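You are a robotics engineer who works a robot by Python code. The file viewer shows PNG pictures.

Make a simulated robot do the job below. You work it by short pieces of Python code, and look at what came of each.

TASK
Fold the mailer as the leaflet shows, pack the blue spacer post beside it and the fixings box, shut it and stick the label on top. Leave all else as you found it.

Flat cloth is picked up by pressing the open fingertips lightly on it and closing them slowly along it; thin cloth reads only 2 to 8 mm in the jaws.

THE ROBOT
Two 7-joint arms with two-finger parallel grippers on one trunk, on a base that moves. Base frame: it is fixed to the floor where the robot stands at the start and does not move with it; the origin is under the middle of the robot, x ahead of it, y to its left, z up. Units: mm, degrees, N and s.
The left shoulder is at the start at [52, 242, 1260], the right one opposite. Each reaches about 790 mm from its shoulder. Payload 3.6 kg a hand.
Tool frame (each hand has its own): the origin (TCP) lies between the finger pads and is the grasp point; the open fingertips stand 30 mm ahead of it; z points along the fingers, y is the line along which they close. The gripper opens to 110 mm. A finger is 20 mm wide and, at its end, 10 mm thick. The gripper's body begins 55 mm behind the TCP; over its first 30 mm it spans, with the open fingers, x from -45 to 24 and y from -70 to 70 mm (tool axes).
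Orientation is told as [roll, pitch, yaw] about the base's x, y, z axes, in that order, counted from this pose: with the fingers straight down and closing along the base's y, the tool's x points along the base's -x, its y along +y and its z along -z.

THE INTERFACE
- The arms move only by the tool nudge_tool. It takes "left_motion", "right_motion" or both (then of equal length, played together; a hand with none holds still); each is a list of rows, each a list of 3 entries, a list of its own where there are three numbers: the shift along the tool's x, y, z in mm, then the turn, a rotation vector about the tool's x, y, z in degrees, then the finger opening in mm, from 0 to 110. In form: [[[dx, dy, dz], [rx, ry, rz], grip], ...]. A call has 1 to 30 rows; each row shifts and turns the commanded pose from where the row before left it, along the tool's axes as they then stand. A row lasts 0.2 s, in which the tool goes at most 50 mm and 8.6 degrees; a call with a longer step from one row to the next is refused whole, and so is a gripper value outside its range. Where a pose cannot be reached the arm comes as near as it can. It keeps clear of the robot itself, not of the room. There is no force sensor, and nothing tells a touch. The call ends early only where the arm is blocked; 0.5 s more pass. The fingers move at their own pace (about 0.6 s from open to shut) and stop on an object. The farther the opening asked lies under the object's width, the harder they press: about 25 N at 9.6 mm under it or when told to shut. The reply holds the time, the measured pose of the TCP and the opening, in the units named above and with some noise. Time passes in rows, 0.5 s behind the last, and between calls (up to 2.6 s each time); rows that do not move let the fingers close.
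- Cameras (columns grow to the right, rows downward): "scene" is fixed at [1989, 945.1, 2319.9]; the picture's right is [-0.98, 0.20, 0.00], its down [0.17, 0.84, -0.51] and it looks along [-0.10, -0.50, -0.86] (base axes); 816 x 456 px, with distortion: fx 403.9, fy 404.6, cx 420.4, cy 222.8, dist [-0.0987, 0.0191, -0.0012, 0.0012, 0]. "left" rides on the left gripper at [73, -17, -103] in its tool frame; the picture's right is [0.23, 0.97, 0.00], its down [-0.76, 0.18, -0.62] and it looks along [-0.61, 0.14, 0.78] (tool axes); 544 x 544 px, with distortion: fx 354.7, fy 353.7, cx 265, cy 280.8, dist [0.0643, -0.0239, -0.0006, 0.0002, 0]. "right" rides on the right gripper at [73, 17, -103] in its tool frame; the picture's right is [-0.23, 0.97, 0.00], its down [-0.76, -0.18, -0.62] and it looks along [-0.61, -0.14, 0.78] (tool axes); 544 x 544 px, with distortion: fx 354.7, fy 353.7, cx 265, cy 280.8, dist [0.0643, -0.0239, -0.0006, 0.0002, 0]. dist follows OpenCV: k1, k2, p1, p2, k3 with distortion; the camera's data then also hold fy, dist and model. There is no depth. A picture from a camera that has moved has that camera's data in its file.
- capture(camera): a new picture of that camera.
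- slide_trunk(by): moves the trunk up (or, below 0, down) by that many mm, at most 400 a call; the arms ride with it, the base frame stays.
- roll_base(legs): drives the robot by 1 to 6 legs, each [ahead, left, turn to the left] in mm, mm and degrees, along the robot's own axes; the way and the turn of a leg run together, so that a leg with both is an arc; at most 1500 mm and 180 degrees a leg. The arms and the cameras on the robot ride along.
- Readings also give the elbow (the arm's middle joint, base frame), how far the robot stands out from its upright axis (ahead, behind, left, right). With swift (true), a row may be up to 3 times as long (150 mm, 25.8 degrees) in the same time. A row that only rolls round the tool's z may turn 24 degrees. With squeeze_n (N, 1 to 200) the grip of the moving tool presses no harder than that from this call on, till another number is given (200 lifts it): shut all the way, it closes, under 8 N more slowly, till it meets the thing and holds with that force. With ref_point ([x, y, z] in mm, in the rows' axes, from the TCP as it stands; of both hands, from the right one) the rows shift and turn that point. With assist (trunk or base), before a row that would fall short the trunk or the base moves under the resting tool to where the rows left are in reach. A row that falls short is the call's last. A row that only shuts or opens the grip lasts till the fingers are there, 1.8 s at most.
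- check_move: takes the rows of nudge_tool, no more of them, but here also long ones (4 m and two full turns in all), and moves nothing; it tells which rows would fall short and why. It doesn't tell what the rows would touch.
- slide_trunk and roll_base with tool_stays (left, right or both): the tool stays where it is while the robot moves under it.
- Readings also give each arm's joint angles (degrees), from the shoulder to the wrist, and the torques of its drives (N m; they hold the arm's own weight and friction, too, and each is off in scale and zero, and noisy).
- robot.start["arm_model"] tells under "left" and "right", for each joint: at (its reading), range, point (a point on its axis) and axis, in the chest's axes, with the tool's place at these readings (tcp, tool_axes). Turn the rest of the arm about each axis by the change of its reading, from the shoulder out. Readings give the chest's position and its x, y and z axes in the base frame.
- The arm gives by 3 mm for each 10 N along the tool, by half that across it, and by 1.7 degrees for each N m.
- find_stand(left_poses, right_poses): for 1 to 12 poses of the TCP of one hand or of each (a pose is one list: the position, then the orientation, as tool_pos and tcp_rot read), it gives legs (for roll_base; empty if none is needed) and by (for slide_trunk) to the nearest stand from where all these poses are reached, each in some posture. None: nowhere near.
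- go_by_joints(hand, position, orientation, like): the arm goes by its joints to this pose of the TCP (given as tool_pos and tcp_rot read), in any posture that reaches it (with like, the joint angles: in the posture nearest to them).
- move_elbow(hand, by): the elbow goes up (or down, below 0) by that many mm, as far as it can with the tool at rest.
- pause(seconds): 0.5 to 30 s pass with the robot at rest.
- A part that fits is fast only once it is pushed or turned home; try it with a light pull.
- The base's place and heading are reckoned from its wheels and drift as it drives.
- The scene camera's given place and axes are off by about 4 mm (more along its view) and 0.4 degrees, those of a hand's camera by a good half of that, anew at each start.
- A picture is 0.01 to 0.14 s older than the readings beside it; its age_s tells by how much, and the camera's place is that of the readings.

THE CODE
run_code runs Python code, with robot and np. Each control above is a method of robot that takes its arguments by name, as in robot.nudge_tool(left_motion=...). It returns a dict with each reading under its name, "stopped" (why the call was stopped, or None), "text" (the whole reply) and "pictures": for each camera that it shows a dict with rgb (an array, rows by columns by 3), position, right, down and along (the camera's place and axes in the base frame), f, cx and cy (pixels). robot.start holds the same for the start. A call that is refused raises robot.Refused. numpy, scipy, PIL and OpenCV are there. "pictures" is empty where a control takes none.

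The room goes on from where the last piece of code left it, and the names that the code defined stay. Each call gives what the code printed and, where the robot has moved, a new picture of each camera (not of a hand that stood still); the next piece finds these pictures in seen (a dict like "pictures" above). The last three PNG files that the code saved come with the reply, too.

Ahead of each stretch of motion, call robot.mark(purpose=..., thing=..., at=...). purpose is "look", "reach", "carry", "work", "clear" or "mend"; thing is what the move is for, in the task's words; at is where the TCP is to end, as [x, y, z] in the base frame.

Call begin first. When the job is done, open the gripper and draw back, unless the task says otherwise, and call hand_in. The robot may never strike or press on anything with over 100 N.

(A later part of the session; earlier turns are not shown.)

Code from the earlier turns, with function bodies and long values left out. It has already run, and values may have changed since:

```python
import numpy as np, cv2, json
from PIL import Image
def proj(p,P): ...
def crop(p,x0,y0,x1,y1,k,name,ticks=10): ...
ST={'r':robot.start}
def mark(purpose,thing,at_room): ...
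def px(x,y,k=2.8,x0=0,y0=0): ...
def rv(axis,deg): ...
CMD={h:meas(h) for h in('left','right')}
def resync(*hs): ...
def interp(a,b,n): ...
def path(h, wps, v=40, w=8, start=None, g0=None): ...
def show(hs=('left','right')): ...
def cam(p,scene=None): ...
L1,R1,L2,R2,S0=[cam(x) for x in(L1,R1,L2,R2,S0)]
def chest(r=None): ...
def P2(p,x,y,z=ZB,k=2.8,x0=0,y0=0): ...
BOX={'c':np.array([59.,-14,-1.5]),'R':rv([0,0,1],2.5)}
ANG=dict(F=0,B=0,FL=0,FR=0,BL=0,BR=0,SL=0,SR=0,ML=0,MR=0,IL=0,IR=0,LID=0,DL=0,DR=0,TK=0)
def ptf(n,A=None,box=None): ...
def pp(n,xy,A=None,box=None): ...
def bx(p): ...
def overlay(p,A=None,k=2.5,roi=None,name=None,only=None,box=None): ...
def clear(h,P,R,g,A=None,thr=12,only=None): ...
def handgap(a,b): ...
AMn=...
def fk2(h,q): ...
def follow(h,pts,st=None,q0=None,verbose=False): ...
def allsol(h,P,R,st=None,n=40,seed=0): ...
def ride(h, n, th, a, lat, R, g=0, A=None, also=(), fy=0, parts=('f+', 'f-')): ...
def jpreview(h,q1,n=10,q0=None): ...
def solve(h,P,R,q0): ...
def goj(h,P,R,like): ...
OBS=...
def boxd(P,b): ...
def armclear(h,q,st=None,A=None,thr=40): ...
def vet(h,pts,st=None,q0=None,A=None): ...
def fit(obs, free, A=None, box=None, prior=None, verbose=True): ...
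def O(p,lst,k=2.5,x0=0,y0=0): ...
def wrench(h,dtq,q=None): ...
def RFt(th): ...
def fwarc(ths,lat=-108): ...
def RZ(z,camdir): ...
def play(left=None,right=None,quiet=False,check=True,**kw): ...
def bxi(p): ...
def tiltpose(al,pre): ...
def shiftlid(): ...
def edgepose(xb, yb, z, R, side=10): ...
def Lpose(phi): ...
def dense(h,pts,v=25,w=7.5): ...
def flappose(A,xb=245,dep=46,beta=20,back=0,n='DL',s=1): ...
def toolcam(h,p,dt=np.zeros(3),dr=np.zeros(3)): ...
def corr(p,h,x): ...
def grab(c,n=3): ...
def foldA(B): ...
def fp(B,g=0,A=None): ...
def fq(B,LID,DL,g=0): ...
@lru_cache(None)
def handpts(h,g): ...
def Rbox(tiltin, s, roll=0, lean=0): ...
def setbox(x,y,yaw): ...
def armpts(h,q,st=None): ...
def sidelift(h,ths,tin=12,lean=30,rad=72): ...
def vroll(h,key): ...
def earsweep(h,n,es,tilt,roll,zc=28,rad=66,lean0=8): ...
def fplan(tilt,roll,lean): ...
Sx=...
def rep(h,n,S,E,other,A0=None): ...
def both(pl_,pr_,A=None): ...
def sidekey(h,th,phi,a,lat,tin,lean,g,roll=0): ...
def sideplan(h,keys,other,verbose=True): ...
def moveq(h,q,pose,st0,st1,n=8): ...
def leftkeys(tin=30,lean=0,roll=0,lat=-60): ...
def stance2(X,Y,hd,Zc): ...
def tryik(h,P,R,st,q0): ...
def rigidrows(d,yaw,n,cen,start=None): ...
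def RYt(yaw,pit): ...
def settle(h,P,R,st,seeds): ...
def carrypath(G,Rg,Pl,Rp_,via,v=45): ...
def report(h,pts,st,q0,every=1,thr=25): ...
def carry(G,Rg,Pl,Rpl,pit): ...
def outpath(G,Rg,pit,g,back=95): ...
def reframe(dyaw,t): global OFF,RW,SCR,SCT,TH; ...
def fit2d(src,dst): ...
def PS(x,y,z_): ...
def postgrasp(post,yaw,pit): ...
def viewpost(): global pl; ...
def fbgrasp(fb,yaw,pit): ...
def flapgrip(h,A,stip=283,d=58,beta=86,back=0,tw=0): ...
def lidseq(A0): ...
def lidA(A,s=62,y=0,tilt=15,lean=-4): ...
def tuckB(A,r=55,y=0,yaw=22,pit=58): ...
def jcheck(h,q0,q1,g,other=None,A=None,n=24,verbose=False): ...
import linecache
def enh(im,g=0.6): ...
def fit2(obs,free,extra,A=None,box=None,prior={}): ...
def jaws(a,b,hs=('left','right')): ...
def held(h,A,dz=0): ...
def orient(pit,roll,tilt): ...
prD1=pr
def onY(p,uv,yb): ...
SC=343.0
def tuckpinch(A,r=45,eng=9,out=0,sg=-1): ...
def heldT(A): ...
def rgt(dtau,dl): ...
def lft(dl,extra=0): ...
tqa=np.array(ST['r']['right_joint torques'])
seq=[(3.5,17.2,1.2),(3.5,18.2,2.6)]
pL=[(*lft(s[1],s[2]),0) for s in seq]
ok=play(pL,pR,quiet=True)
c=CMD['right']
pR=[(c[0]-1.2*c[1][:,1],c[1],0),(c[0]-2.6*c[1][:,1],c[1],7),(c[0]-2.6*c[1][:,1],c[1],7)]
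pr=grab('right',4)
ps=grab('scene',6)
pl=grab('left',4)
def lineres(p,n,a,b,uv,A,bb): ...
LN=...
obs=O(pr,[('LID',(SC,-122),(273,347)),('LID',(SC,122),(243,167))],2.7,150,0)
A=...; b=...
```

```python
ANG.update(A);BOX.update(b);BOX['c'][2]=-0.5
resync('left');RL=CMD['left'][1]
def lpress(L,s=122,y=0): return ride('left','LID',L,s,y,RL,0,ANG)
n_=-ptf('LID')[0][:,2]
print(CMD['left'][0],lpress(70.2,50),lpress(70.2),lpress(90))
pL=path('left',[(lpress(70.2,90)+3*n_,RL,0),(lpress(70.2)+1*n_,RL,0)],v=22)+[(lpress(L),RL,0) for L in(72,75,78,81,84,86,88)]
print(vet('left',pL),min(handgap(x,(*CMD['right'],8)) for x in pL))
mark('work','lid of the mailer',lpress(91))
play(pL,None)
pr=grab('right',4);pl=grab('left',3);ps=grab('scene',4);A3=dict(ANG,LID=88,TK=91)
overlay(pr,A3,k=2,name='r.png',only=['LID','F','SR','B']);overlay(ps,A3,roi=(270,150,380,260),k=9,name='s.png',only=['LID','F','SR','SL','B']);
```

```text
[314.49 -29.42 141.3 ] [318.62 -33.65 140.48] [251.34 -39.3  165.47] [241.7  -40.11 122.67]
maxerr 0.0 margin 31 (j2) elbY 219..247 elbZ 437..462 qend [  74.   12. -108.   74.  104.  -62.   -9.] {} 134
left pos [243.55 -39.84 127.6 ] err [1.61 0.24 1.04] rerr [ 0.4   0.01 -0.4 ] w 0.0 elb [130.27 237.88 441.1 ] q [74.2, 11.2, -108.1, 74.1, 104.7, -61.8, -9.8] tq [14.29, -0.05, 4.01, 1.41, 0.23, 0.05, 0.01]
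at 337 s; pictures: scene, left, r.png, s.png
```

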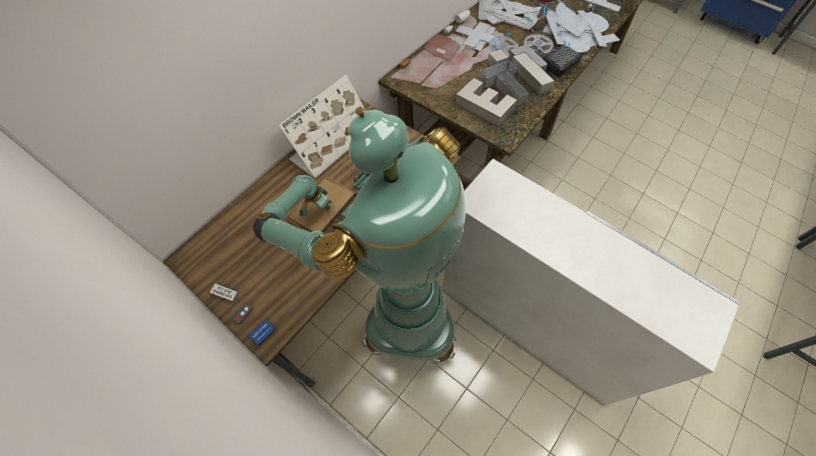

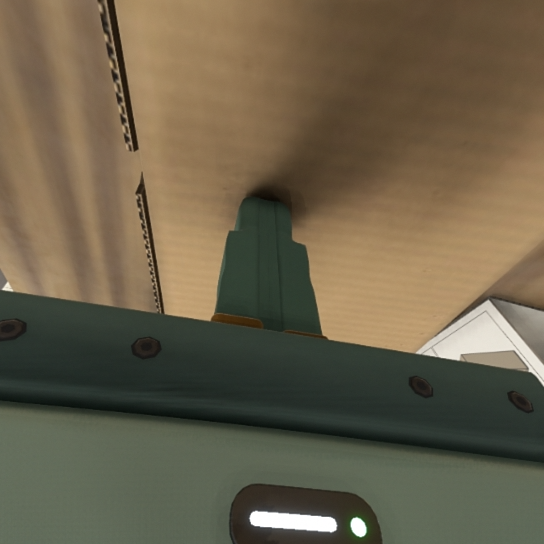

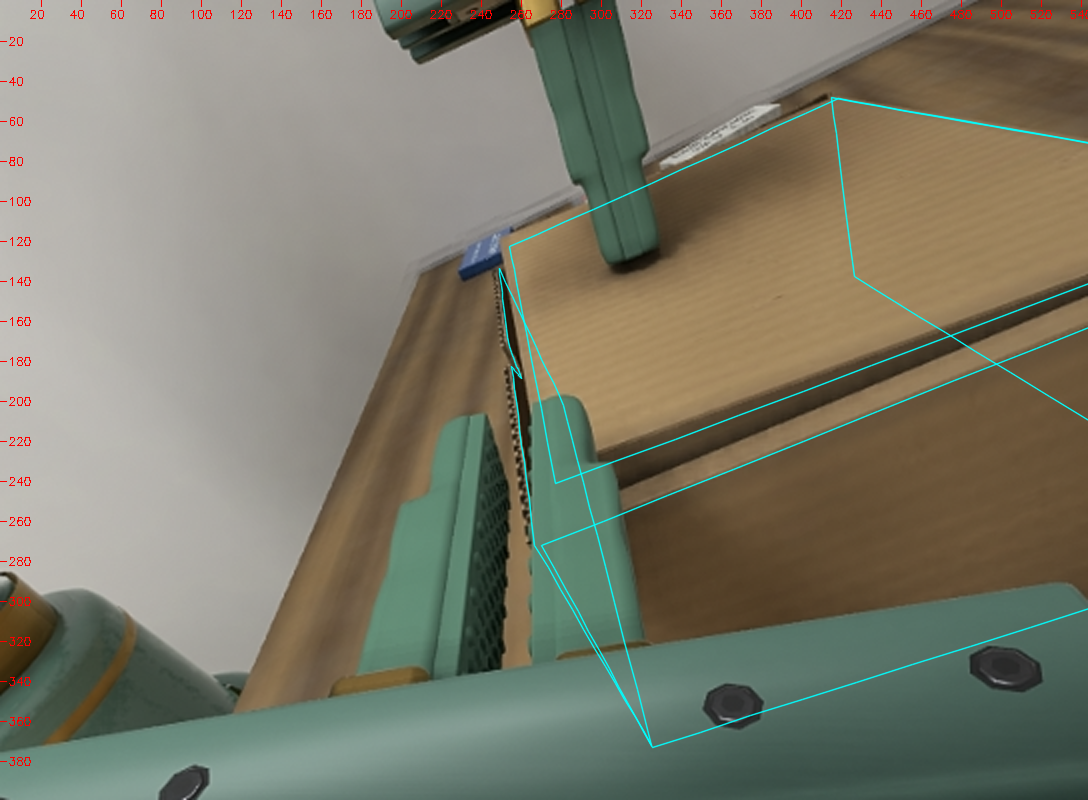

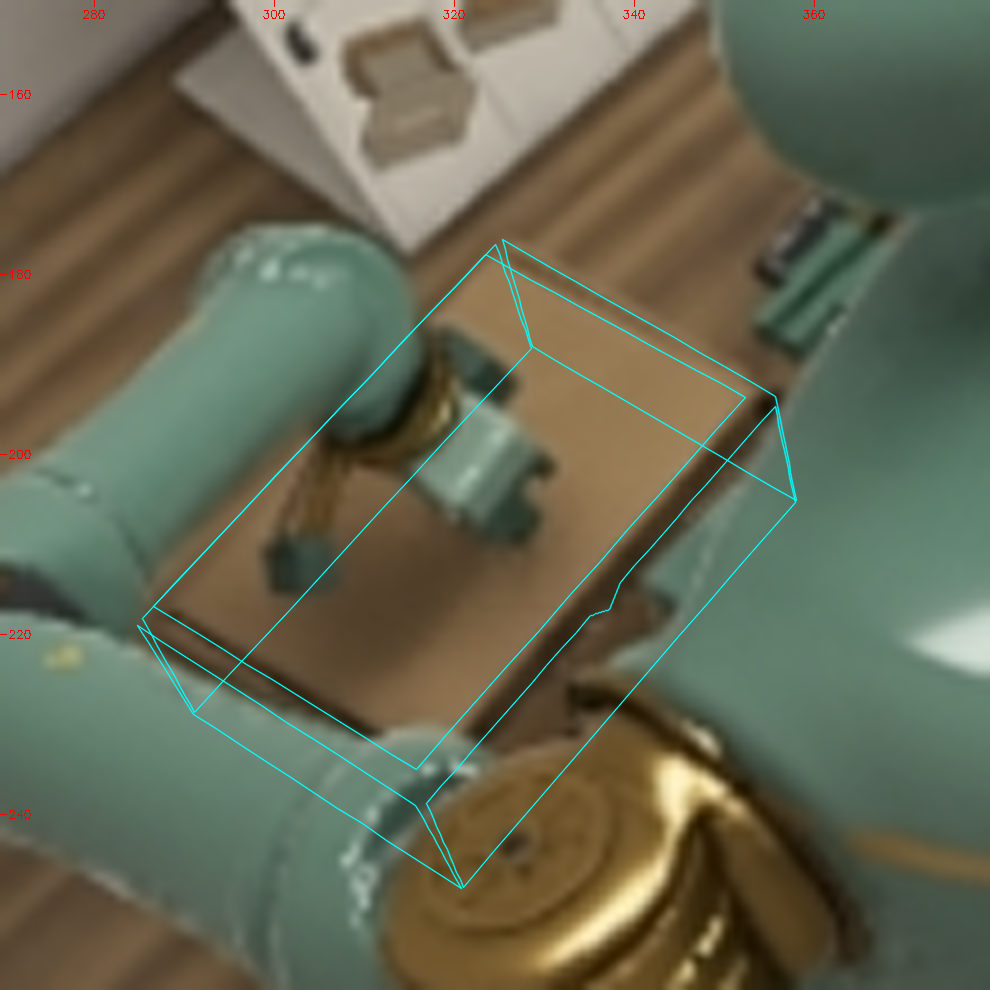

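```python
tqb=np.array(ST['r']['left_joint torques'])
pL=[(lpress(L),RL,0) for L in(89.5,91,92,92.3,92.3)]
play(pL,None)
print(wrench('left',tqb-np.array(ST['r']['left_joint torques'])))
pr=grab('right',4);pl=grab('left',3);A3=dict(ANG,LID=90,TK=88)
overlay(pr,A3,k=3,roi=(200,20,544,330),name='r.png',only=['LID']);crop(pr,200,20,544,330,3,'r2.png',20);
```

```text
left pos [242.65 -39.37 118.4 ] err [1.07 0.75 0.21] rerr [ 0.4   0.11 -0.43] w 0.0 elb [132.08 235.51 435.4 ] q [73.1, 10.9, -108.2, 72.8, 104.2, -61.2, -10.7] tq [15.34, -0.52, 4.98, 0.55, 0.04, 0.07, 0.0]
[-1.37 -0.47 -1.66]
at 338 s; pictures: scene, left, r.png, r2.png
```

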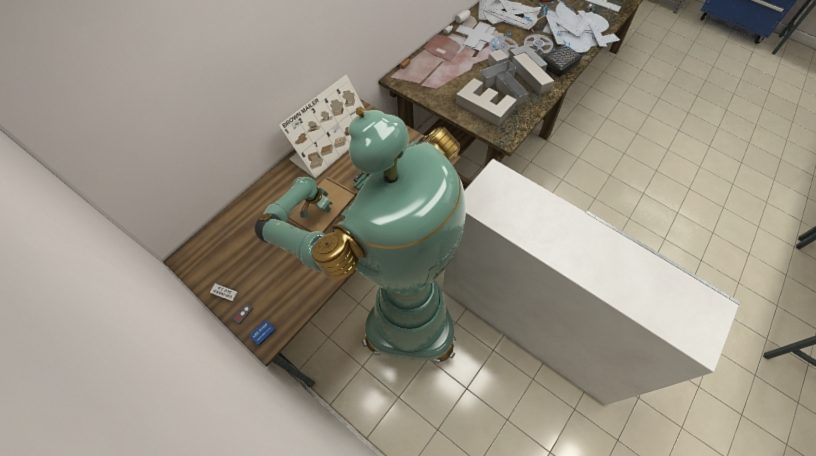

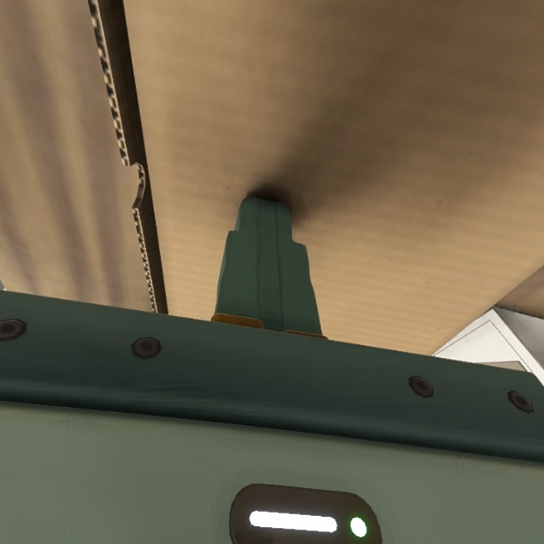

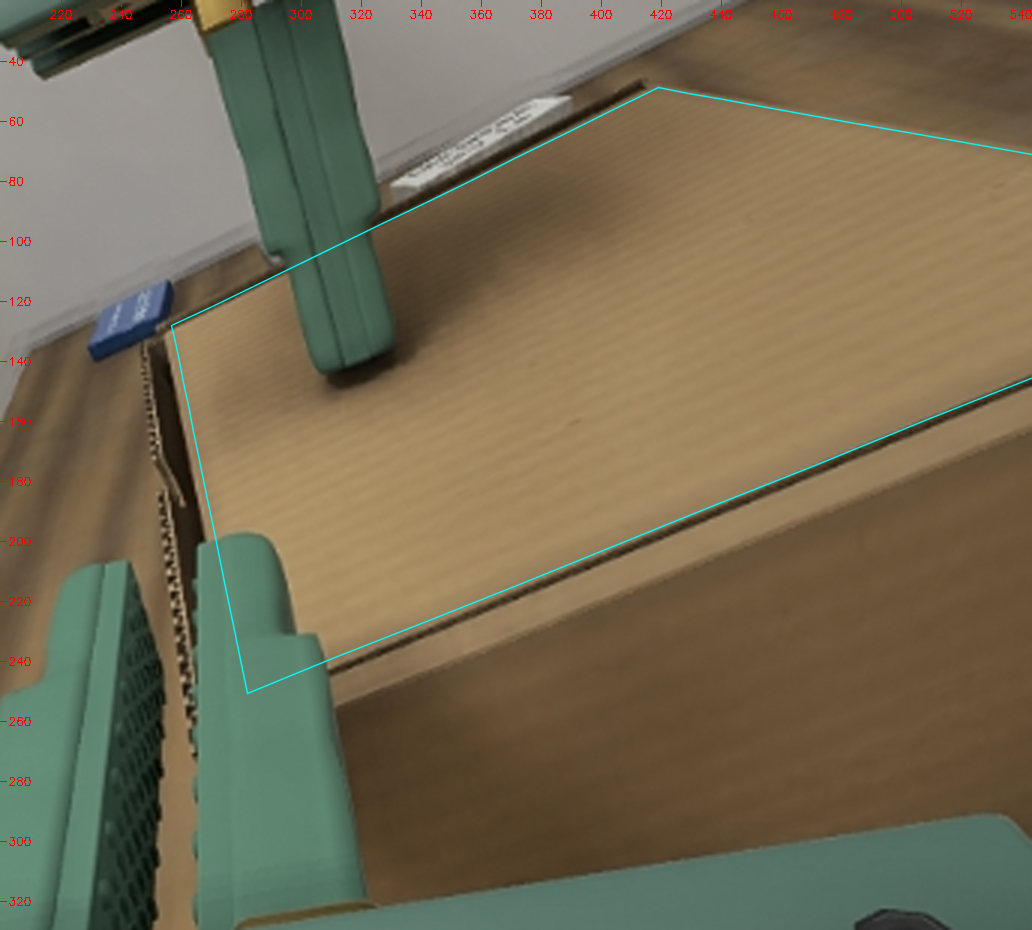

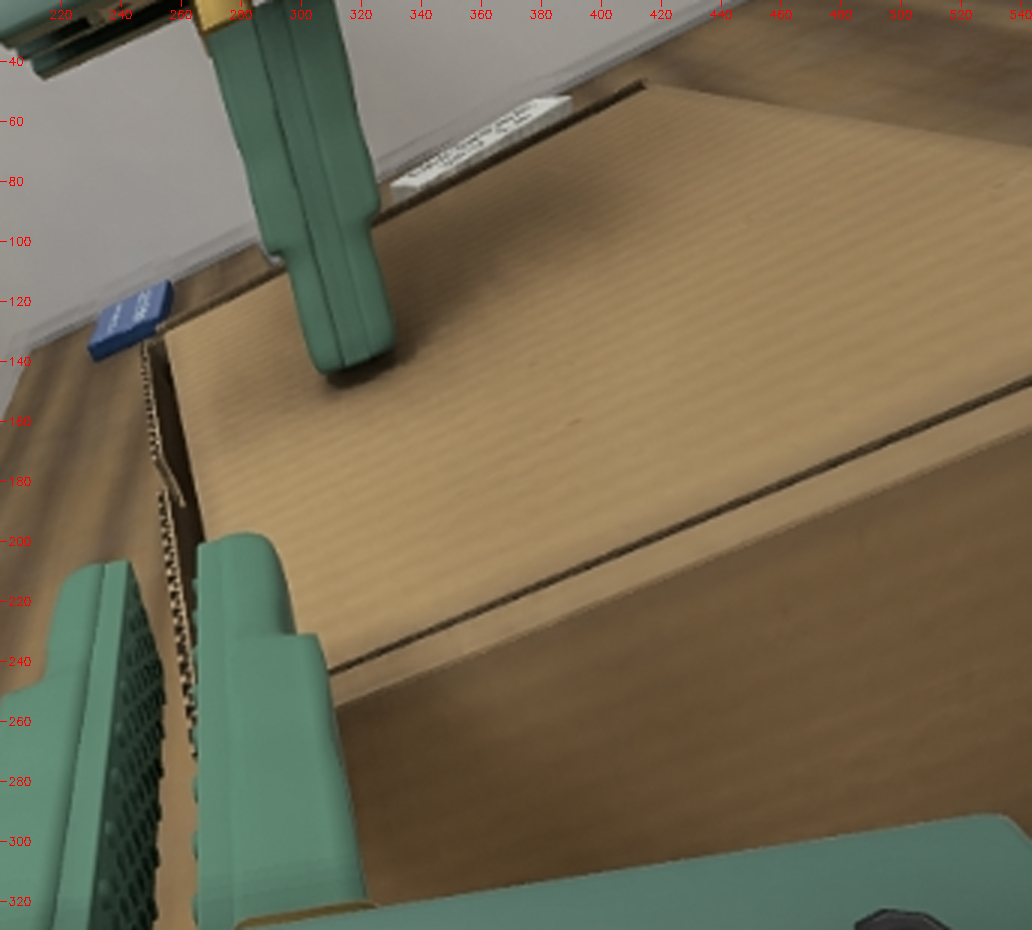

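```python
ANG.update(LID=90.3,TK=87,DL=88,DR=88)
pics=[(k,v) for k,v in globals().items() if isinstance(v,dict) and 'rgb' in v and 'position' in v]
out=[]
for k,v in pics:
    try:
        p=cam(v);d=np.array([380,-580,95.])-p['position'];uv=proj(p,[380,-580,95.])[0]
        if d@p['along']>0 and 0<uv[0]<p['rgb'].shape[1] and 0<uv[1]<p['rgb'].shape[0]: out.append((k,p['position'].round(),uv.round(),round(np.linalg.norm(d))))
    except Exception as e: pass
for o in out: print(o)
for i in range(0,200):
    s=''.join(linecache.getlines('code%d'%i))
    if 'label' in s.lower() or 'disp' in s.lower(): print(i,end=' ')
p0=robot.start['pictures']['scene'];Image.fromarray(p0['rgb'][60:220,320:480]).resize((960,960),Image.BICUBIC).save('s.png')
crop(prD1,0,80,160,260,6,'r.png',10);
```

```text
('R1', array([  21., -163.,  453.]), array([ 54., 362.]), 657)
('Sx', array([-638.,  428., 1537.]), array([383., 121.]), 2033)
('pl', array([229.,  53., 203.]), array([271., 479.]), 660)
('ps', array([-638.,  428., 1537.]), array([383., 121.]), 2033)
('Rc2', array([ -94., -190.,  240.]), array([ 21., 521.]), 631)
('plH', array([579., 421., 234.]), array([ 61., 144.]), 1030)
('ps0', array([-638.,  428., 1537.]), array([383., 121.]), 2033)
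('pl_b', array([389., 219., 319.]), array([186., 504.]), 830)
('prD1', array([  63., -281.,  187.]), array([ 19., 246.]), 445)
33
at 338 s; pictures: s.png, r.png
```

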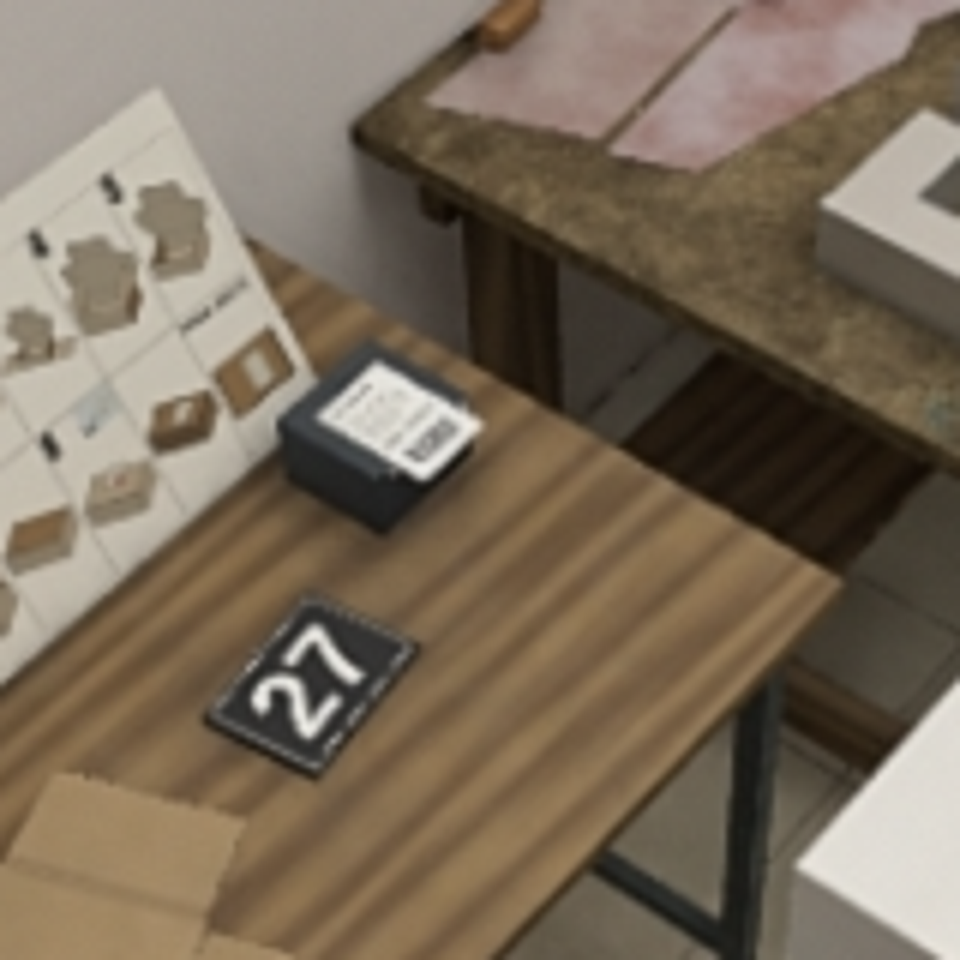

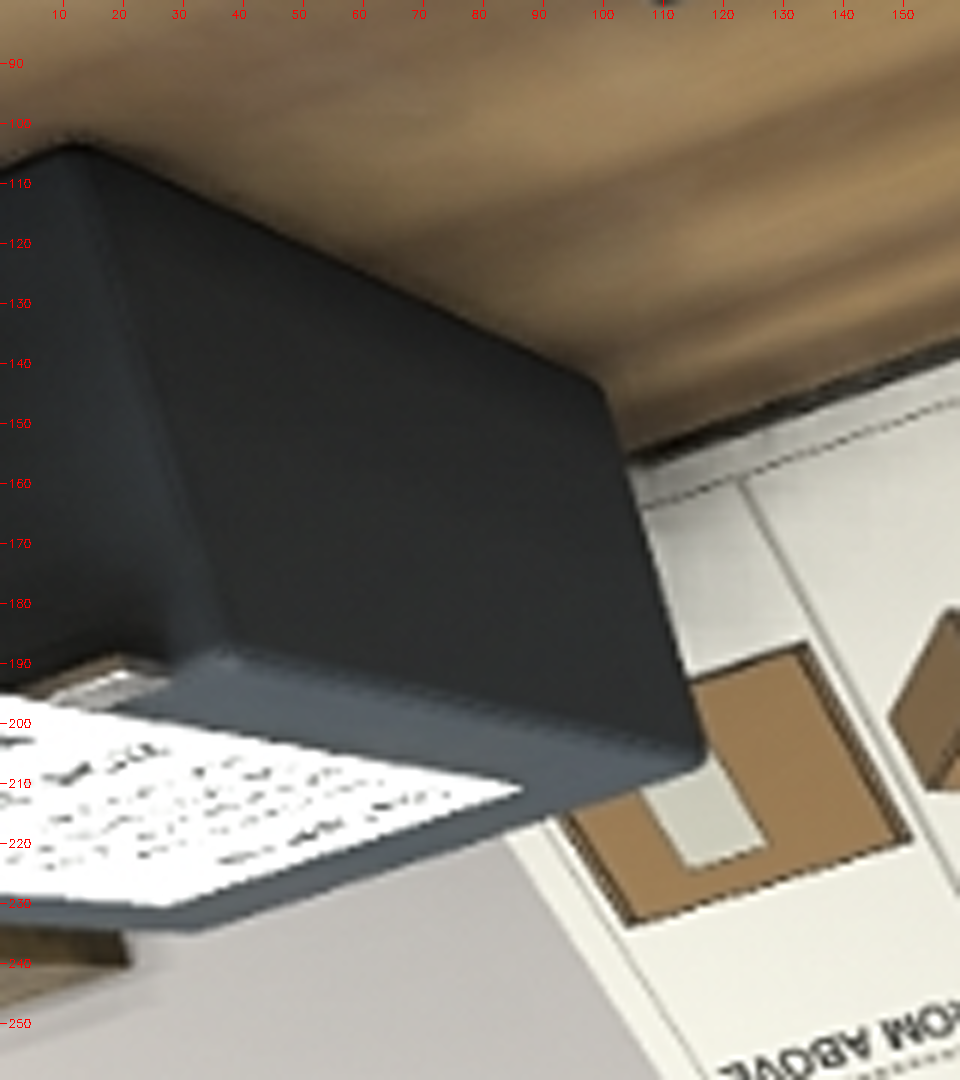

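```python
f=lambda u,v,z:P2(prD1,u,v,z,6,0,80)
c1=f(70,143,-3.5);c2=f(600,385,-3.5);print(c1,c2,np.degrees(np.arctan2(*(c2-c1)[1::-1])))
for z_ in(80,85,90,95): print(z_,f(220,650,z_).round(),f(707,762,z_).round(),'label',f(523,789,z_).round(),f(165,906,z_).round(),f(0,695,z_).round(),'beak',f(125,672,z_).round(),f(168,682,z_).round())
S0=cam(Sx)
for z_ in(85,90):
    Q=np.array([P2(Sx,u,v,z_,6,320,60) for u,v in((318,416),(378,361),(483,424),(422,482))]);print(Q.round(),np.linalg.norm(Q-np.roll(Q,1,0),axis=1))
print(P2(Sx,385,532,-3.5,6,320,60),P2(Sx,838,580,-3.5,6,320,60))
a=crop(R1,0,280,160,420,6,'a.png',10);crop(Sx,355,105,410,155,18,'b.png',10);
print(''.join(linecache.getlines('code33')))
```

```text
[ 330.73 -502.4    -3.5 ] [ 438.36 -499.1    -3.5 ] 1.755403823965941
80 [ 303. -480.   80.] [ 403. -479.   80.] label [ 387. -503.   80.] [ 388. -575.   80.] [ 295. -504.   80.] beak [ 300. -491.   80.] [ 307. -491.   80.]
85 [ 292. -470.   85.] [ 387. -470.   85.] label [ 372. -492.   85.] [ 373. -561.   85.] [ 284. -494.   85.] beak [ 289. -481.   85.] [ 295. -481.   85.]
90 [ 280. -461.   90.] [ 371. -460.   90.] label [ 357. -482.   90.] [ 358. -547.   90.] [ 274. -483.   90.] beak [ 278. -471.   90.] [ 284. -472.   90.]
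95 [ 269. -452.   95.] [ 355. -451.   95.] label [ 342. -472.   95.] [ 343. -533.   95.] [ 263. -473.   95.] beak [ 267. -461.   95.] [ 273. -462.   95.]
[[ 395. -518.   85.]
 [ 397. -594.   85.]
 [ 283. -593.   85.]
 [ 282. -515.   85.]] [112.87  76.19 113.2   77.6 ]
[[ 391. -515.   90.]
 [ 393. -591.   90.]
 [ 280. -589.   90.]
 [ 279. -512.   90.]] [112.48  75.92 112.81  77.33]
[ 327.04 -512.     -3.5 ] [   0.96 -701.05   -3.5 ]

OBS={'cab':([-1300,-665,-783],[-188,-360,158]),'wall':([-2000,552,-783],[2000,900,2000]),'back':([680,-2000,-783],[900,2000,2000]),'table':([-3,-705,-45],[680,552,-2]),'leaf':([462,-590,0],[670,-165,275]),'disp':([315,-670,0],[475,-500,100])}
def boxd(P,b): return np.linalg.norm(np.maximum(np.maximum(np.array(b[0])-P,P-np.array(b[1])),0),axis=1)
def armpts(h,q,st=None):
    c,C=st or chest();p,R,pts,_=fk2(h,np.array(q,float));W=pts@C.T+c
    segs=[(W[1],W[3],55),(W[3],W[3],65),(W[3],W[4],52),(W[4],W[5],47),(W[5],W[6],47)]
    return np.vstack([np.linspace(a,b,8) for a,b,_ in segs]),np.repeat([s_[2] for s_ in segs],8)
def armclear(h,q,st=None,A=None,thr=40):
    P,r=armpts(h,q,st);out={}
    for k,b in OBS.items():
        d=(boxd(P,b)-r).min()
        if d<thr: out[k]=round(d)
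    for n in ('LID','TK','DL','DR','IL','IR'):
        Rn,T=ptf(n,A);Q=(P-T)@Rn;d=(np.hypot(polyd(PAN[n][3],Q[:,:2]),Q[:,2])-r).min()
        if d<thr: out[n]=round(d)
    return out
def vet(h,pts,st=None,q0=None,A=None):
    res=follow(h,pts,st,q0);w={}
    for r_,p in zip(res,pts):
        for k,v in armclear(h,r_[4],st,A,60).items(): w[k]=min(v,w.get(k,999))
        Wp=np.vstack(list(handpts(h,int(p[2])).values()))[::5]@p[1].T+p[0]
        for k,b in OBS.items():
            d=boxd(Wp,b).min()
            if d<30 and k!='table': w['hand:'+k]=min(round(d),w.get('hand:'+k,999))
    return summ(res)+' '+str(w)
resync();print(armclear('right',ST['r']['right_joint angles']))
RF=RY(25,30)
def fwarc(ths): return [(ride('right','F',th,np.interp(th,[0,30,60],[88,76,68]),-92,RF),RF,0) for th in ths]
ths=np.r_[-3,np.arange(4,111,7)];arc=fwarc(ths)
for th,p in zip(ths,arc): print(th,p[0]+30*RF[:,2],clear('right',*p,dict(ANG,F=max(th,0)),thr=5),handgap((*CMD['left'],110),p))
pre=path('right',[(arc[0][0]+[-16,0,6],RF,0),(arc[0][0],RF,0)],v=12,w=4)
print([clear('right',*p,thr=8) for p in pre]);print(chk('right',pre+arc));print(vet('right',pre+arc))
at 338 s; pictures: a.png, b.png
```

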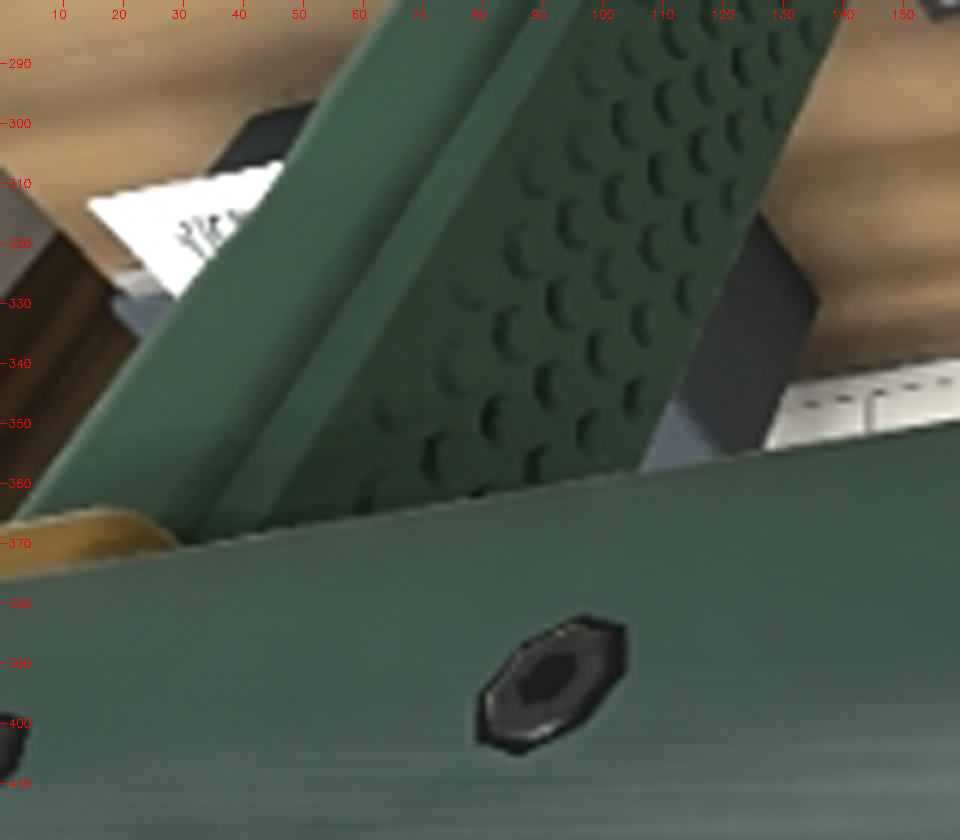

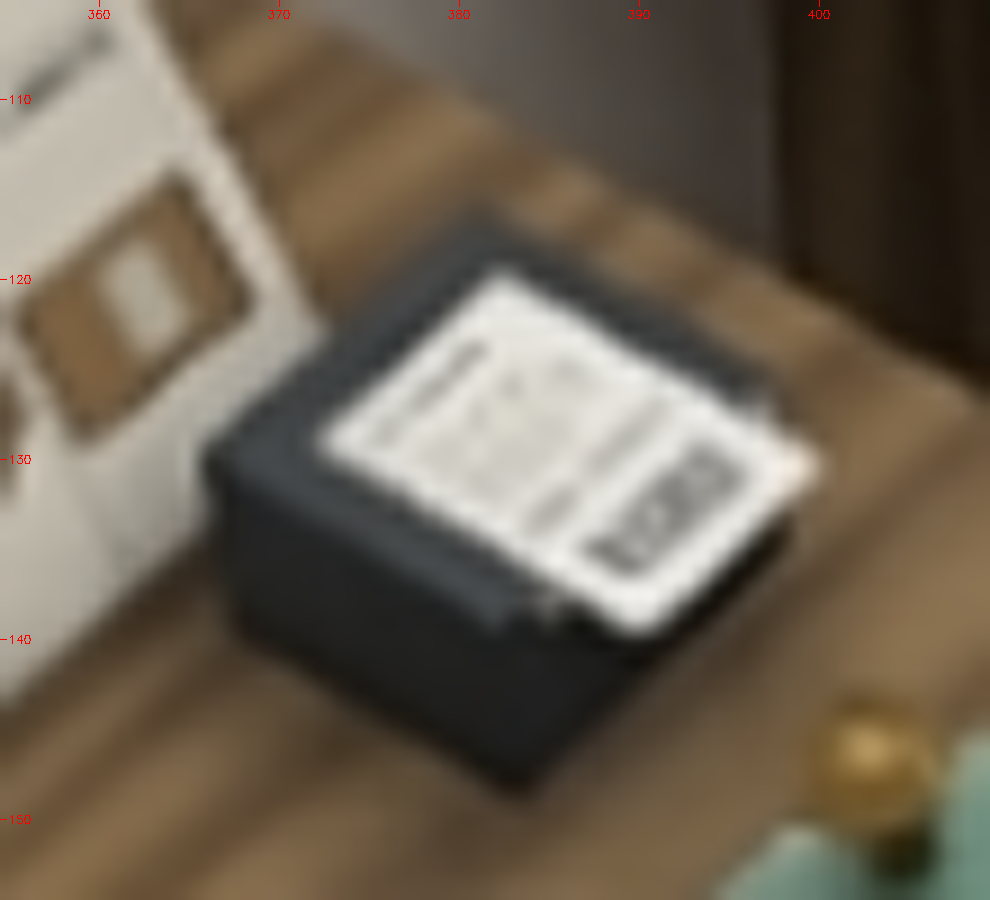

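```python
OBS['disp']=([322,-632,-4],[442,-498,69])
def RH(yaw,pit,side=-1,lyaw=0):
    # hand level in the label's plane, pointing yaw relative to the label's long axis; label pitched nose-down by pit and yawed by lyaw; side=-1: camera to the right
    z=np.array([np.cos(np.radians(yaw)),np.sin(np.radians(yaw)),0]);x=side*np.array([-z[1],z[0],0])
    return rv([0,0,1],lyaw)@rv([0,1,0],pit)@np.stack([x,np.cross(z,x),z],1)
LB=np.array([302,-567,68.5])   # middle of the label's free end
def pickpose(yaw,side=-1,eng=16,yo=0,back=0):
    R=RH(yaw,0,side,1);return LB+[eng,yo,0]-(30+back)*R[:,2],R
def placepose(yaw,side=-1,eng=16,yo=0,pit=10,up=0):
    by=np.degrees(np.arctan2(BOX['R'][1,0],BOX['R'][0,0]));Rl=rv([0,0,1],by)@rv([0,1,0],pit);R=RH(yaw,pit,side,by)
    far=bx([57,0,90.3+up]);return far+Rl@[-114+eng,yo,0]-30*R[:,2],R
print(chest()[0],AMn['right']['rg'].T)
seeds=[[33,32,-62,44,-54,99,-150],[20,60,-40,60,-30,-40,-60],[10,40,-20,60,60,-60,-100],[20,40,-40,100,0,-60,-40],[20,40,-40,100,-90,60,20]]
for zc in(440,400,360):
  for Xb in(-195,):
    st=stance2(Xb,-41,0.4,zc)
    for yaw in(0,15,30):
        print('zc',zc,'yaw',yaw)
        for nm,ps_ in(('pick',pickpose(yaw)),('place',placepose(yaw))):
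            o=settle('right',*ps_,st,seeds);seen_=[]
            for x in o:
                if not any(np.abs(x[0]-y).max()<15 for y in seen_):
                    seen_.append(x[0]);print('   ',nm,x[0].round(),x[1].round(),armclear('right',x[0],st,thr=50))
```

```text
[-177.61  -38.98  549.5 ] [[ -66.  -23. -147.    2. -164. -164. -172.]
 [ 170.  147.  147.  144.  164.  164.  172.]]
zc 440 yaw 0
    pick [ -0.  54. -22.  70.  41.  41. -93.] [-127. -530.  246.] {'cab': 33, 'table': 25}
    pick [  2.  22.  28.  70. -62.  41. -31.] [-129. -412.  153.] {'cab': -15, 'table': 25}
    place [  0.   8. -54. 109. -53. -62.  -3.] [-149. -301.  126.] {'cab': -4}
    place [-15.  -8. -36. 109. -69. -35. -21.] [-226. -221.  144.] {}
zc 440 yaw 15
    pick [ 13.  58. -38.  54.  15.  59. -73.] [ -89. -537.  261.] {'table': 25}
    pick [  6.  39.   9.  54. -43.  58. -45.] [-107. -482.  198.] {'cab': 16, 'table': 25}
    pick [  21.   17.   57.   54.  116.  -88. -168.] [ -43. -398.  162.] {'table': 24}
    place [-19.  -9. -24. 115.  -6. -16. -91.] [-241. -221.  150.] {}
    place [ -3.  14. -46. 115. -45. -39. -19.] [-162. -338.  131.] {'cab': -40}
    place [-17.  -5. -28. 115. -22. -18. -71.] [-232. -243.  143.] {'cab': 43}
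    place [ -24.  -22.  -16.  115. -151.   20.   25.] [-255. -159.  176.] {}
zc 440 yaw 30
    place [ -7.  14. -33. 115.   6. -18. -77.] [-178. -342.  134.] {'cab': -54}
    place [ -1.  21. -42. 115. -21. -21. -42.] [-148. -379.  140.] {'cab': -34}
    place [ -9.  10. -29. 115.  21. -19. -95.] [-192. -322.  132.] {'cab': -36}
    place [ -14.   -1.  -20.  115. -146.   26.   41.] [-216. -269.  136.] {'cab': 17}
zc 400 yaw 0
    pick [  -6.   62.  -19.   81.   54.   39. -101.] [-135. -552.  239.] {'cab': 23, 'table': 24}
    pick [ -2.  25.  27.  81. -62.  34. -19.] [-148. -427.  121.] {'cab': -34, 'table': 25}
    place [-23. -19. -32. 117. -60. -25. -46.] [-252. -169.  132.] {}
    place [  2.   8. -55. 117. -46. -68. -10.] [-138. -303.   85.] {'cab': 2}
    place [-13.  -5. -41. 117. -57. -44. -28.] [-212. -235.   99.] {}
zc 400 yaw 15
    pick [  8.  67. -37.  67.  27.  55. -77.] [-101. -562.  259.] {'table': 25}
    pick [ -1.  42.  13.  67. -41.  50. -37.] [-131. -495.  168.] {'cab': -16, 'table': 25}
    pick [  14.   20.   47.   67.  122.  -78. -162.] [ -75. -407.  116.] {'cab': 39, 'table': 24}
    place [-18.  -8. -28. 122. -10. -26. -83.] [-237. -226.  109.] {}
    place [  0.  16. -49. 122. -35. -48. -24.] [-145. -346.   92.] {'cab': -29}
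    place [-15.  -2. -32. 122. -22. -29. -64.] [-221. -258.   99.] {'cab': 28}
zc 400 yaw 30
    pick [ 26.  62. -50.  44.  -3.  79. -64.] [ -56. -546.  246.] {'table': 25}
    pick [ 16.  53. -13.  44. -35.  78. -52.] [ -70. -526.  210.] {'table': 25}
    pick [  24.   31.   44.   44.  131. -101. -161.] [ -34. -458.  157.] {'table': 24}
    pick [ 15.  47.   3.  44. -54.  81. -46.] [ -70. -510.  191.] {'cab': 49, 'table': 25}
    place [ -6.  14. -33. 123.   7. -27. -73.] [-172. -345.   94.] {'cab': -52}
    place [  2.  24. -43. 123. -14. -30. -42.] [-132. -390.  104.] {'cab': -18}
    place [ -9.   9. -29. 123.  19. -28. -90.] [-190. -317.   92.] {'cab': -31}
    place [ -15.   -5.  -19.  123. -155.   36.   41.] [-221. -244.  101.] {'cab': 42}
zc 360 yaw 0
    pick [ -12.   70.  -15.   90.   67.   40. -109.] [-135. -572.  240.] {'cab': 23, 'table': 24}
    pick [ -6.  30.  26.  90. -64.  27.  -7.] [-163. -448.   94.] {'cab': -49, 'table': 25}
    place [-18. -14. -39. 124. -52. -39. -47.] [-234. -191.   79.] {}
    place [  6.   8. -58. 124. -39. -76. -14.] [-120. -300.   45.] {'cab': 17, 'table': 39}
    place [ -8.  -3. -46. 124. -49. -55. -31.] [-191. -244.   54.] {'cab': 42}
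zc 360 yaw 15
    pick [  4.  75. -36.  77.  37.  53. -81.] [-105. -579.  260.] {'table': 25}
    pick [ -6.  45.  17.  77. -40.  44. -29.] [-147. -508.  142.] {'cab': -33, 'table': 25}
    pick [   8.   23.   42.   77.  124.  -70. -157.] [ -99. -424.   79.] {'cab': 15, 'table': 16}
    place [-16.  -6. -32. 130. -13. -36. -75.] [-224. -235.   64.] {}
    place [  4.  17. -51. 130. -27. -58. -26.] [-123. -350.   52.] {'cab': -9, 'table': 39}
    place [-11.   1. -37. 130. -20. -41. -59.] [-202. -269.   54.] {'cab': 17}
zc 360 yaw 30
    pick [ 23.  71. -49.  58.   6.  72. -64.] [ -72. -570.  244.] {'table': 25}
    pick [  7.  58.  -6.  58. -30.  69. -45.] [ -96. -544.  188.] {'cab': 23, 'table': 25}
    pick [  19.   31.   42.   58.  134.  -96. -153.] [ -53. -459.  109.] {'table': 24}
    pick [  7.  50.   9.  58. -51.  73. -37.] [ -96. -524.  160.] {'cab': 18, 'table': 25}
    place [ -3.  15. -34. 131.   8. -37. -69.] [-159. -346.   53.] {'cab': -42, 'table': 49}
    place [  6.  25. -45. 131.  -8. -40. -41.] [-112. -397.   66.] {'cab': 2, 'table': 35}
    place [ -15.  -10.  -18.  131. -164.   46.   41.] [-219. -220.   65.] {}
at 338 s; pictures: none, as the robot has not moved
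```

```python
resync('right');c=CMD['right'];st0=chest();Lw=None
for yaw,dz in((15,-100),(22,-125),(28,-150)):
    st1=(st0[0]+[0,0,dz],st0[1])
    Pp,Rp_=pickpose(yaw,back=55)
    Rs=interp(c,(c[0],Rp_),10)
    p1=path('right',[(c[0]+[-5,-70,35],Rs[1][1],30),(Pp-[0,0,dz],Rp_,30)],v=35,w=8.5)
    res=follow('right',p1);print('yaw',yaw,len(p1),vet('right',p1))
    q=res[-1][4]
    G=pickpose(yaw);p2=path('right',[(*G,30)],start=(Pp,Rp_),g0=30,v=20);print('   pick',vet('right',p2,st1,q));q=follow('right',p2,st1,q)[-1][4]
    Pl,Rpl=placepose(yaw)
    p3=path('right',[(G[0]+[-20,0,50],G[1],0),(Pl+[-10,-190,45],Rpl,0),(Pl+[0,0,30],Rpl,0),(Pl,Rpl,0)],start=G,g0=0,v=35)
    res=follow('right',p3,st1,q);print('   carry',vet('right',p3,st1,q),res[-1][3].round(),clear('right',Pl,Rpl,0,thr=30))
    for e_,q_ in [(x[0],x[1]) for x in sorted(allsol('right',Pl,Rpl,st1,60),key=lambda x:x[0][1])][::7]: print('        ',e_.round(),q_.round(),armclear('right',q_,st1,thr=50))
```

```text
yaw 15 13 maxerr 0.0 margin 25 (j7) elbY -539..-437 elbZ 315..375 qend [  7.  59. -40.  52.  16.  66. -76.] {}
   pick maxerr 0.0 margin 42 (j4) elbY -534..-520 elbZ 261..270 qend [ 18.  54. -44.  44.  12.  63. -71.] {'table': 24, 'hand:disp': 1}
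   carry maxerr 0.0 margin 3 (j2) elbY -564..-169 elbZ 155..316 qend [ -21.  -16.  -18.  110.   23.  -16. -124.] {'table': 49, 'hand:disp': 20, 'cab': -67} [-251. -187.  165.] {'f+:F': 12.7, 'f+:LID': 4.6, 'f+:TK': 8.3, 'f-:F': 27.7, 'f-:LID': 16.4, 'f-:TK': 23.3, 'body:F': 29.4}
         [ -15. -403.  197.] [ 31.  29. -86. 110. 108.  74. 163.] {}
         [  25. -401.  223.] [ 42.  28. -99. 110. -24. -84.  36.] {}
         [  55. -393.  246.] [  51.   26. -109.  110.  108.   92.  170.] {}
         [ -95. -383.  159.] [ 12.  24. -64. 110. -41. -55.   5.] {'cab': 19}
         [-192. -307.  139.] [ -8.   8. -38. 110. 122.  29. 136.] {'cab': -21}
         [ 145. -277.  360.] [  81.    3. -147.  110.   23. -123.   93.] {}
         [-253. -172.  171.] [ -22.  -19.  -15.  110.   33.  -18. -136.] {}
yaw 22 13 maxerr 0.0 margin 25 (j7) elbY -545..-438 elbZ 316..389 qend [ 13.  62. -45.  46.   7.  75. -70.] {}
   pick maxerr 0.0 margin 39 (j4) elbY -540..-528 elbZ 251..260 qend [ 23.  56. -48.  41.   3.  70. -66.] {'table': 24, 'hand:disp': 0}
   carry maxerr 33.5 margin 0 (j7) elbY -579..-340 elbZ 258..355 qend [  80.   15. -140.  116.  114.  107. -172.] {'table': 49, 'hand:disp': 20, 'cab': 26} [ 139. -340.  335.] {'f+:F': 12.7, 'f+:LID': 4.3, 'f+:TK': 8.3, 'f-:F': 27.7, 'f-:LID': 16.2, 'f-:TK': 23.3, 'body:F': 23.4}
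         [  14. -428.  206.] [ 41.  34. -93. 116. -28. -71.  27.] {}
         [  39. -425.  226.] [  48.   33. -102.  116.  -24.  -77.   35.] {}
         [ -49. -421.  165.] [ 23.  32. -73. 116. -33. -56.  10.] {}
         [ -84. -408.  147.] [ 14.  29. -63. 116. 120.  48. 154.] {'cab': 30}
         [ 137. -343.  333.] [  80.   15. -140.  116.  114.  107. -172.] {}
         [ 149. -307.  358.] [  85.    8. -147.  116.   10. -114.   87.] {}
         [-238. -222.  127.] [ -18.   -9.  -19.  116. -164.   26.   50.] {}
yaw 28 13 maxerr 0.0 margin 25 (j7) elbY -548..-438 elbZ 317..399 qend [ 19.  63. -49.  41.  -2.  83. -66.] {}
   pick maxerr 0.0 margin 37 (j4) elbY -543..-533 elbZ 239..246 qend [ 27.  58. -51.  39.  -4.  77. -62.] {'table': 24, 'hand:disp': 0}
   carry maxerr 22.2 margin 0 (j7) elbY -587..-394 elbZ 262..338 qend [  78.   26. -132.  120.  114.   91. -172.] {'table': 49, 'hand:disp': 19, 'cab': 56} [ 121. -394.  307.] {'f+:F': 12.7, 'f+:LID': 4.0, 'f+:TK': 8.3, 'f-:F': 27.7, 'f-:LID': 16.0, 'f-:TK': 23.3, 'body:F': 17.3, 'body:LID': 26.8, 'body:TK': 26.8, 'cam:F': 19.9, 'cam:FR': 20.5, 'cam:SR': 19.8, 'cam:MR': 23.6, 'cam:IR': 26.5}
         [  11. -449.  194.] [ 42.  38. -90. 120. -28. -61.  22.] {}
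         [  35. -447.  214.] [ 49.  38. -99. 120. -26. -66.  29.] {}
         [ -51. -437.  149.] [ 23.  35. -68. 120. -29. -47.   1.] {}
         [ -89. -419.  126.] [ 13.  31. -57. 120. -25. -40. -14.] {'cab': 25}
         [ 120. -396.  305.] [  78.   26. -132.  120.  -13.  -90.   61.] {}
         [-177. -337.   91.] [ -6.  13. -33. 120.   4. -29. -69.] {'cab': -48}
         [-220. -253.   93.] [ -14.   -3.  -20.  120.   35.  -34. -111.] {'cab': 33}
at 338 s; pictures: none, as the robot has not moved
```

```python
def labelpts(yaw,eng=16):
    P,R=pickpose(yaw,eng=eng);Q=np.array([[x,y,0] for x in np.linspace(0,114,6) for y in np.linspace(-38,38,4)])@rv([0,0,1],1).T+LB
    return (Q-P)@R
def jsweep(h,q0,q1,st,lab,n=14):
    c,C=st
    for t in np.linspace(0,1,n):
        q=np.array(q0)+(np.array(q1)-np.array(q0))*t;p,R,pts,_=fk2(h,q);P=c+C@p;R=C@R
        Wl=lab@R.T+P;Wp=np.vstack(list(handpts(h,0).values()))[::4]@R.T+P;W=np.vstack([Wl,Wp])
        ob=dict(OBS,box=([175,-190,0],[375,100,92]),plate=([205,-430,0],[334,-266,8]))
        print(P.round(),'label',Wl.min(0).round(),Wl.max(0).round(),{k:round(boxd(W,b).min()) for k,b in ob.items() if boxd(W,b).min()<60},armclear(h,q,st,thr=45),(c+C@pts[3]).round())
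yaw,dz=20,-115;st1=(st0[0]+[0,0,dz],st0[1])
G=pickpose(yaw);q,e,_=tryik('right',*G,st1,[22,56,-47,42,5,68,-67]);print(q.round(),e)
qa,e,_=tryik('right',G[0]+[-25,0,70],G[1],st1,q)
Pl,Rpl=placepose(yaw,up=50);qb,e,_=tryik('right',Pl+[0,-20,0],Rpl,st1,[42,34,-95,114,-26,-72,28]);print(qa.round(),qb.round(),e)
jsweep('right',qa,qb,st1,labelpts(yaw))
```

```text
[ 21.  55. -47.  41.   5.  68. -67.] 0.10082584180973406
[  5.  72. -38.  68.  22.  57. -71.] [ 44.  38. -92. 124. -20. -76.  24.] 0.02364041957338865
[ 265. -578.  139.] label [ 276. -605.  139.] [ 392. -527.  139.] {} {} [-125. -571.  320.]
[ 269. -526.   96.] label [ 277. -552.   76.] [ 396. -467.   95.] {'table': 49, 'disp': 7} {} [-119. -565.  307.]
[ 270. -474.   60.] label [ 275. -499.   24.] [ 393. -408.   59.] {'table': 21, 'disp': 5, 'plate': 32} {} [-112. -558.  294.]
[ 267. -423.   32.] label [ 270. -448.  -17.] [ 386. -353.   30.] {'table': 0, 'disp': 57, 'plate': 0} {'table': 35} [-104. -550.  283.]
[ 263. -374.   12.] label [ 263. -399.  -47.] [ 377. -302.    8.] {'table': 0, 'plate': 0} {'table': 26} [ -95. -542.  272.]
[ 258. -329.    0.] label [ 257. -353.  -66.] [ 369. -257.   -5.] {'table': 0, 'plate': 0} {'table': 22} [ -85. -533.  263.]
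[ 254. -287.   -4.] label [ 252. -311.  -75.] [ 362. -216.  -10.] {'table': 0, 'box': 49, 'plate': 0} {'table': 23} [ -73. -524.  254.]
[ 250. -248.   -1.] label [ 248. -273.  -75.] [ 358. -179.   -6.] {'table': 0, 'box': 14, 'plate': 0} {'table': 29} [ -62. -514.  247.]
[ 246. -212.   10.] label [ 245. -237.  -64.] [ 356. -146.    6.] {'table': 0, 'box': 0, 'plate': 16} {'table': 40} [ -49. -504.  241.]
[ 243. -179.   28.] label [ 243. -204.  -42.] [ 356. -116.   25.] {'table': 0, 'box': 0, 'plate': 37} {'LID': 45, 'IR': 38} [ -36. -493.  237.]
[ 238. -149.   53.] label [ 240. -175.  -10.] [355. -87.  51.] {'table': 0, 'box': 0, 'plate': 59} {'LID': 37, 'TK': 38, 'DR': 43, 'IR': 33} [ -23. -482.  234.]
[ 231. -122.   84.] label [ 235. -148.   32.] [352. -62.  83.] {'table': 34, 'box': 0} {} [  -9. -470.  232.]
[222. -99. 121.] label [ 228. -125.   82.] [345. -40. 119.] {'box': 0} {} [   4. -458.  232.]
[208. -81. 162.] label [ 216. -107.  140.] [334. -22. 160.] {'box': 35} {} [  18. -446.  233.]
at 338 s; pictures: none, as the robot has not moved
```

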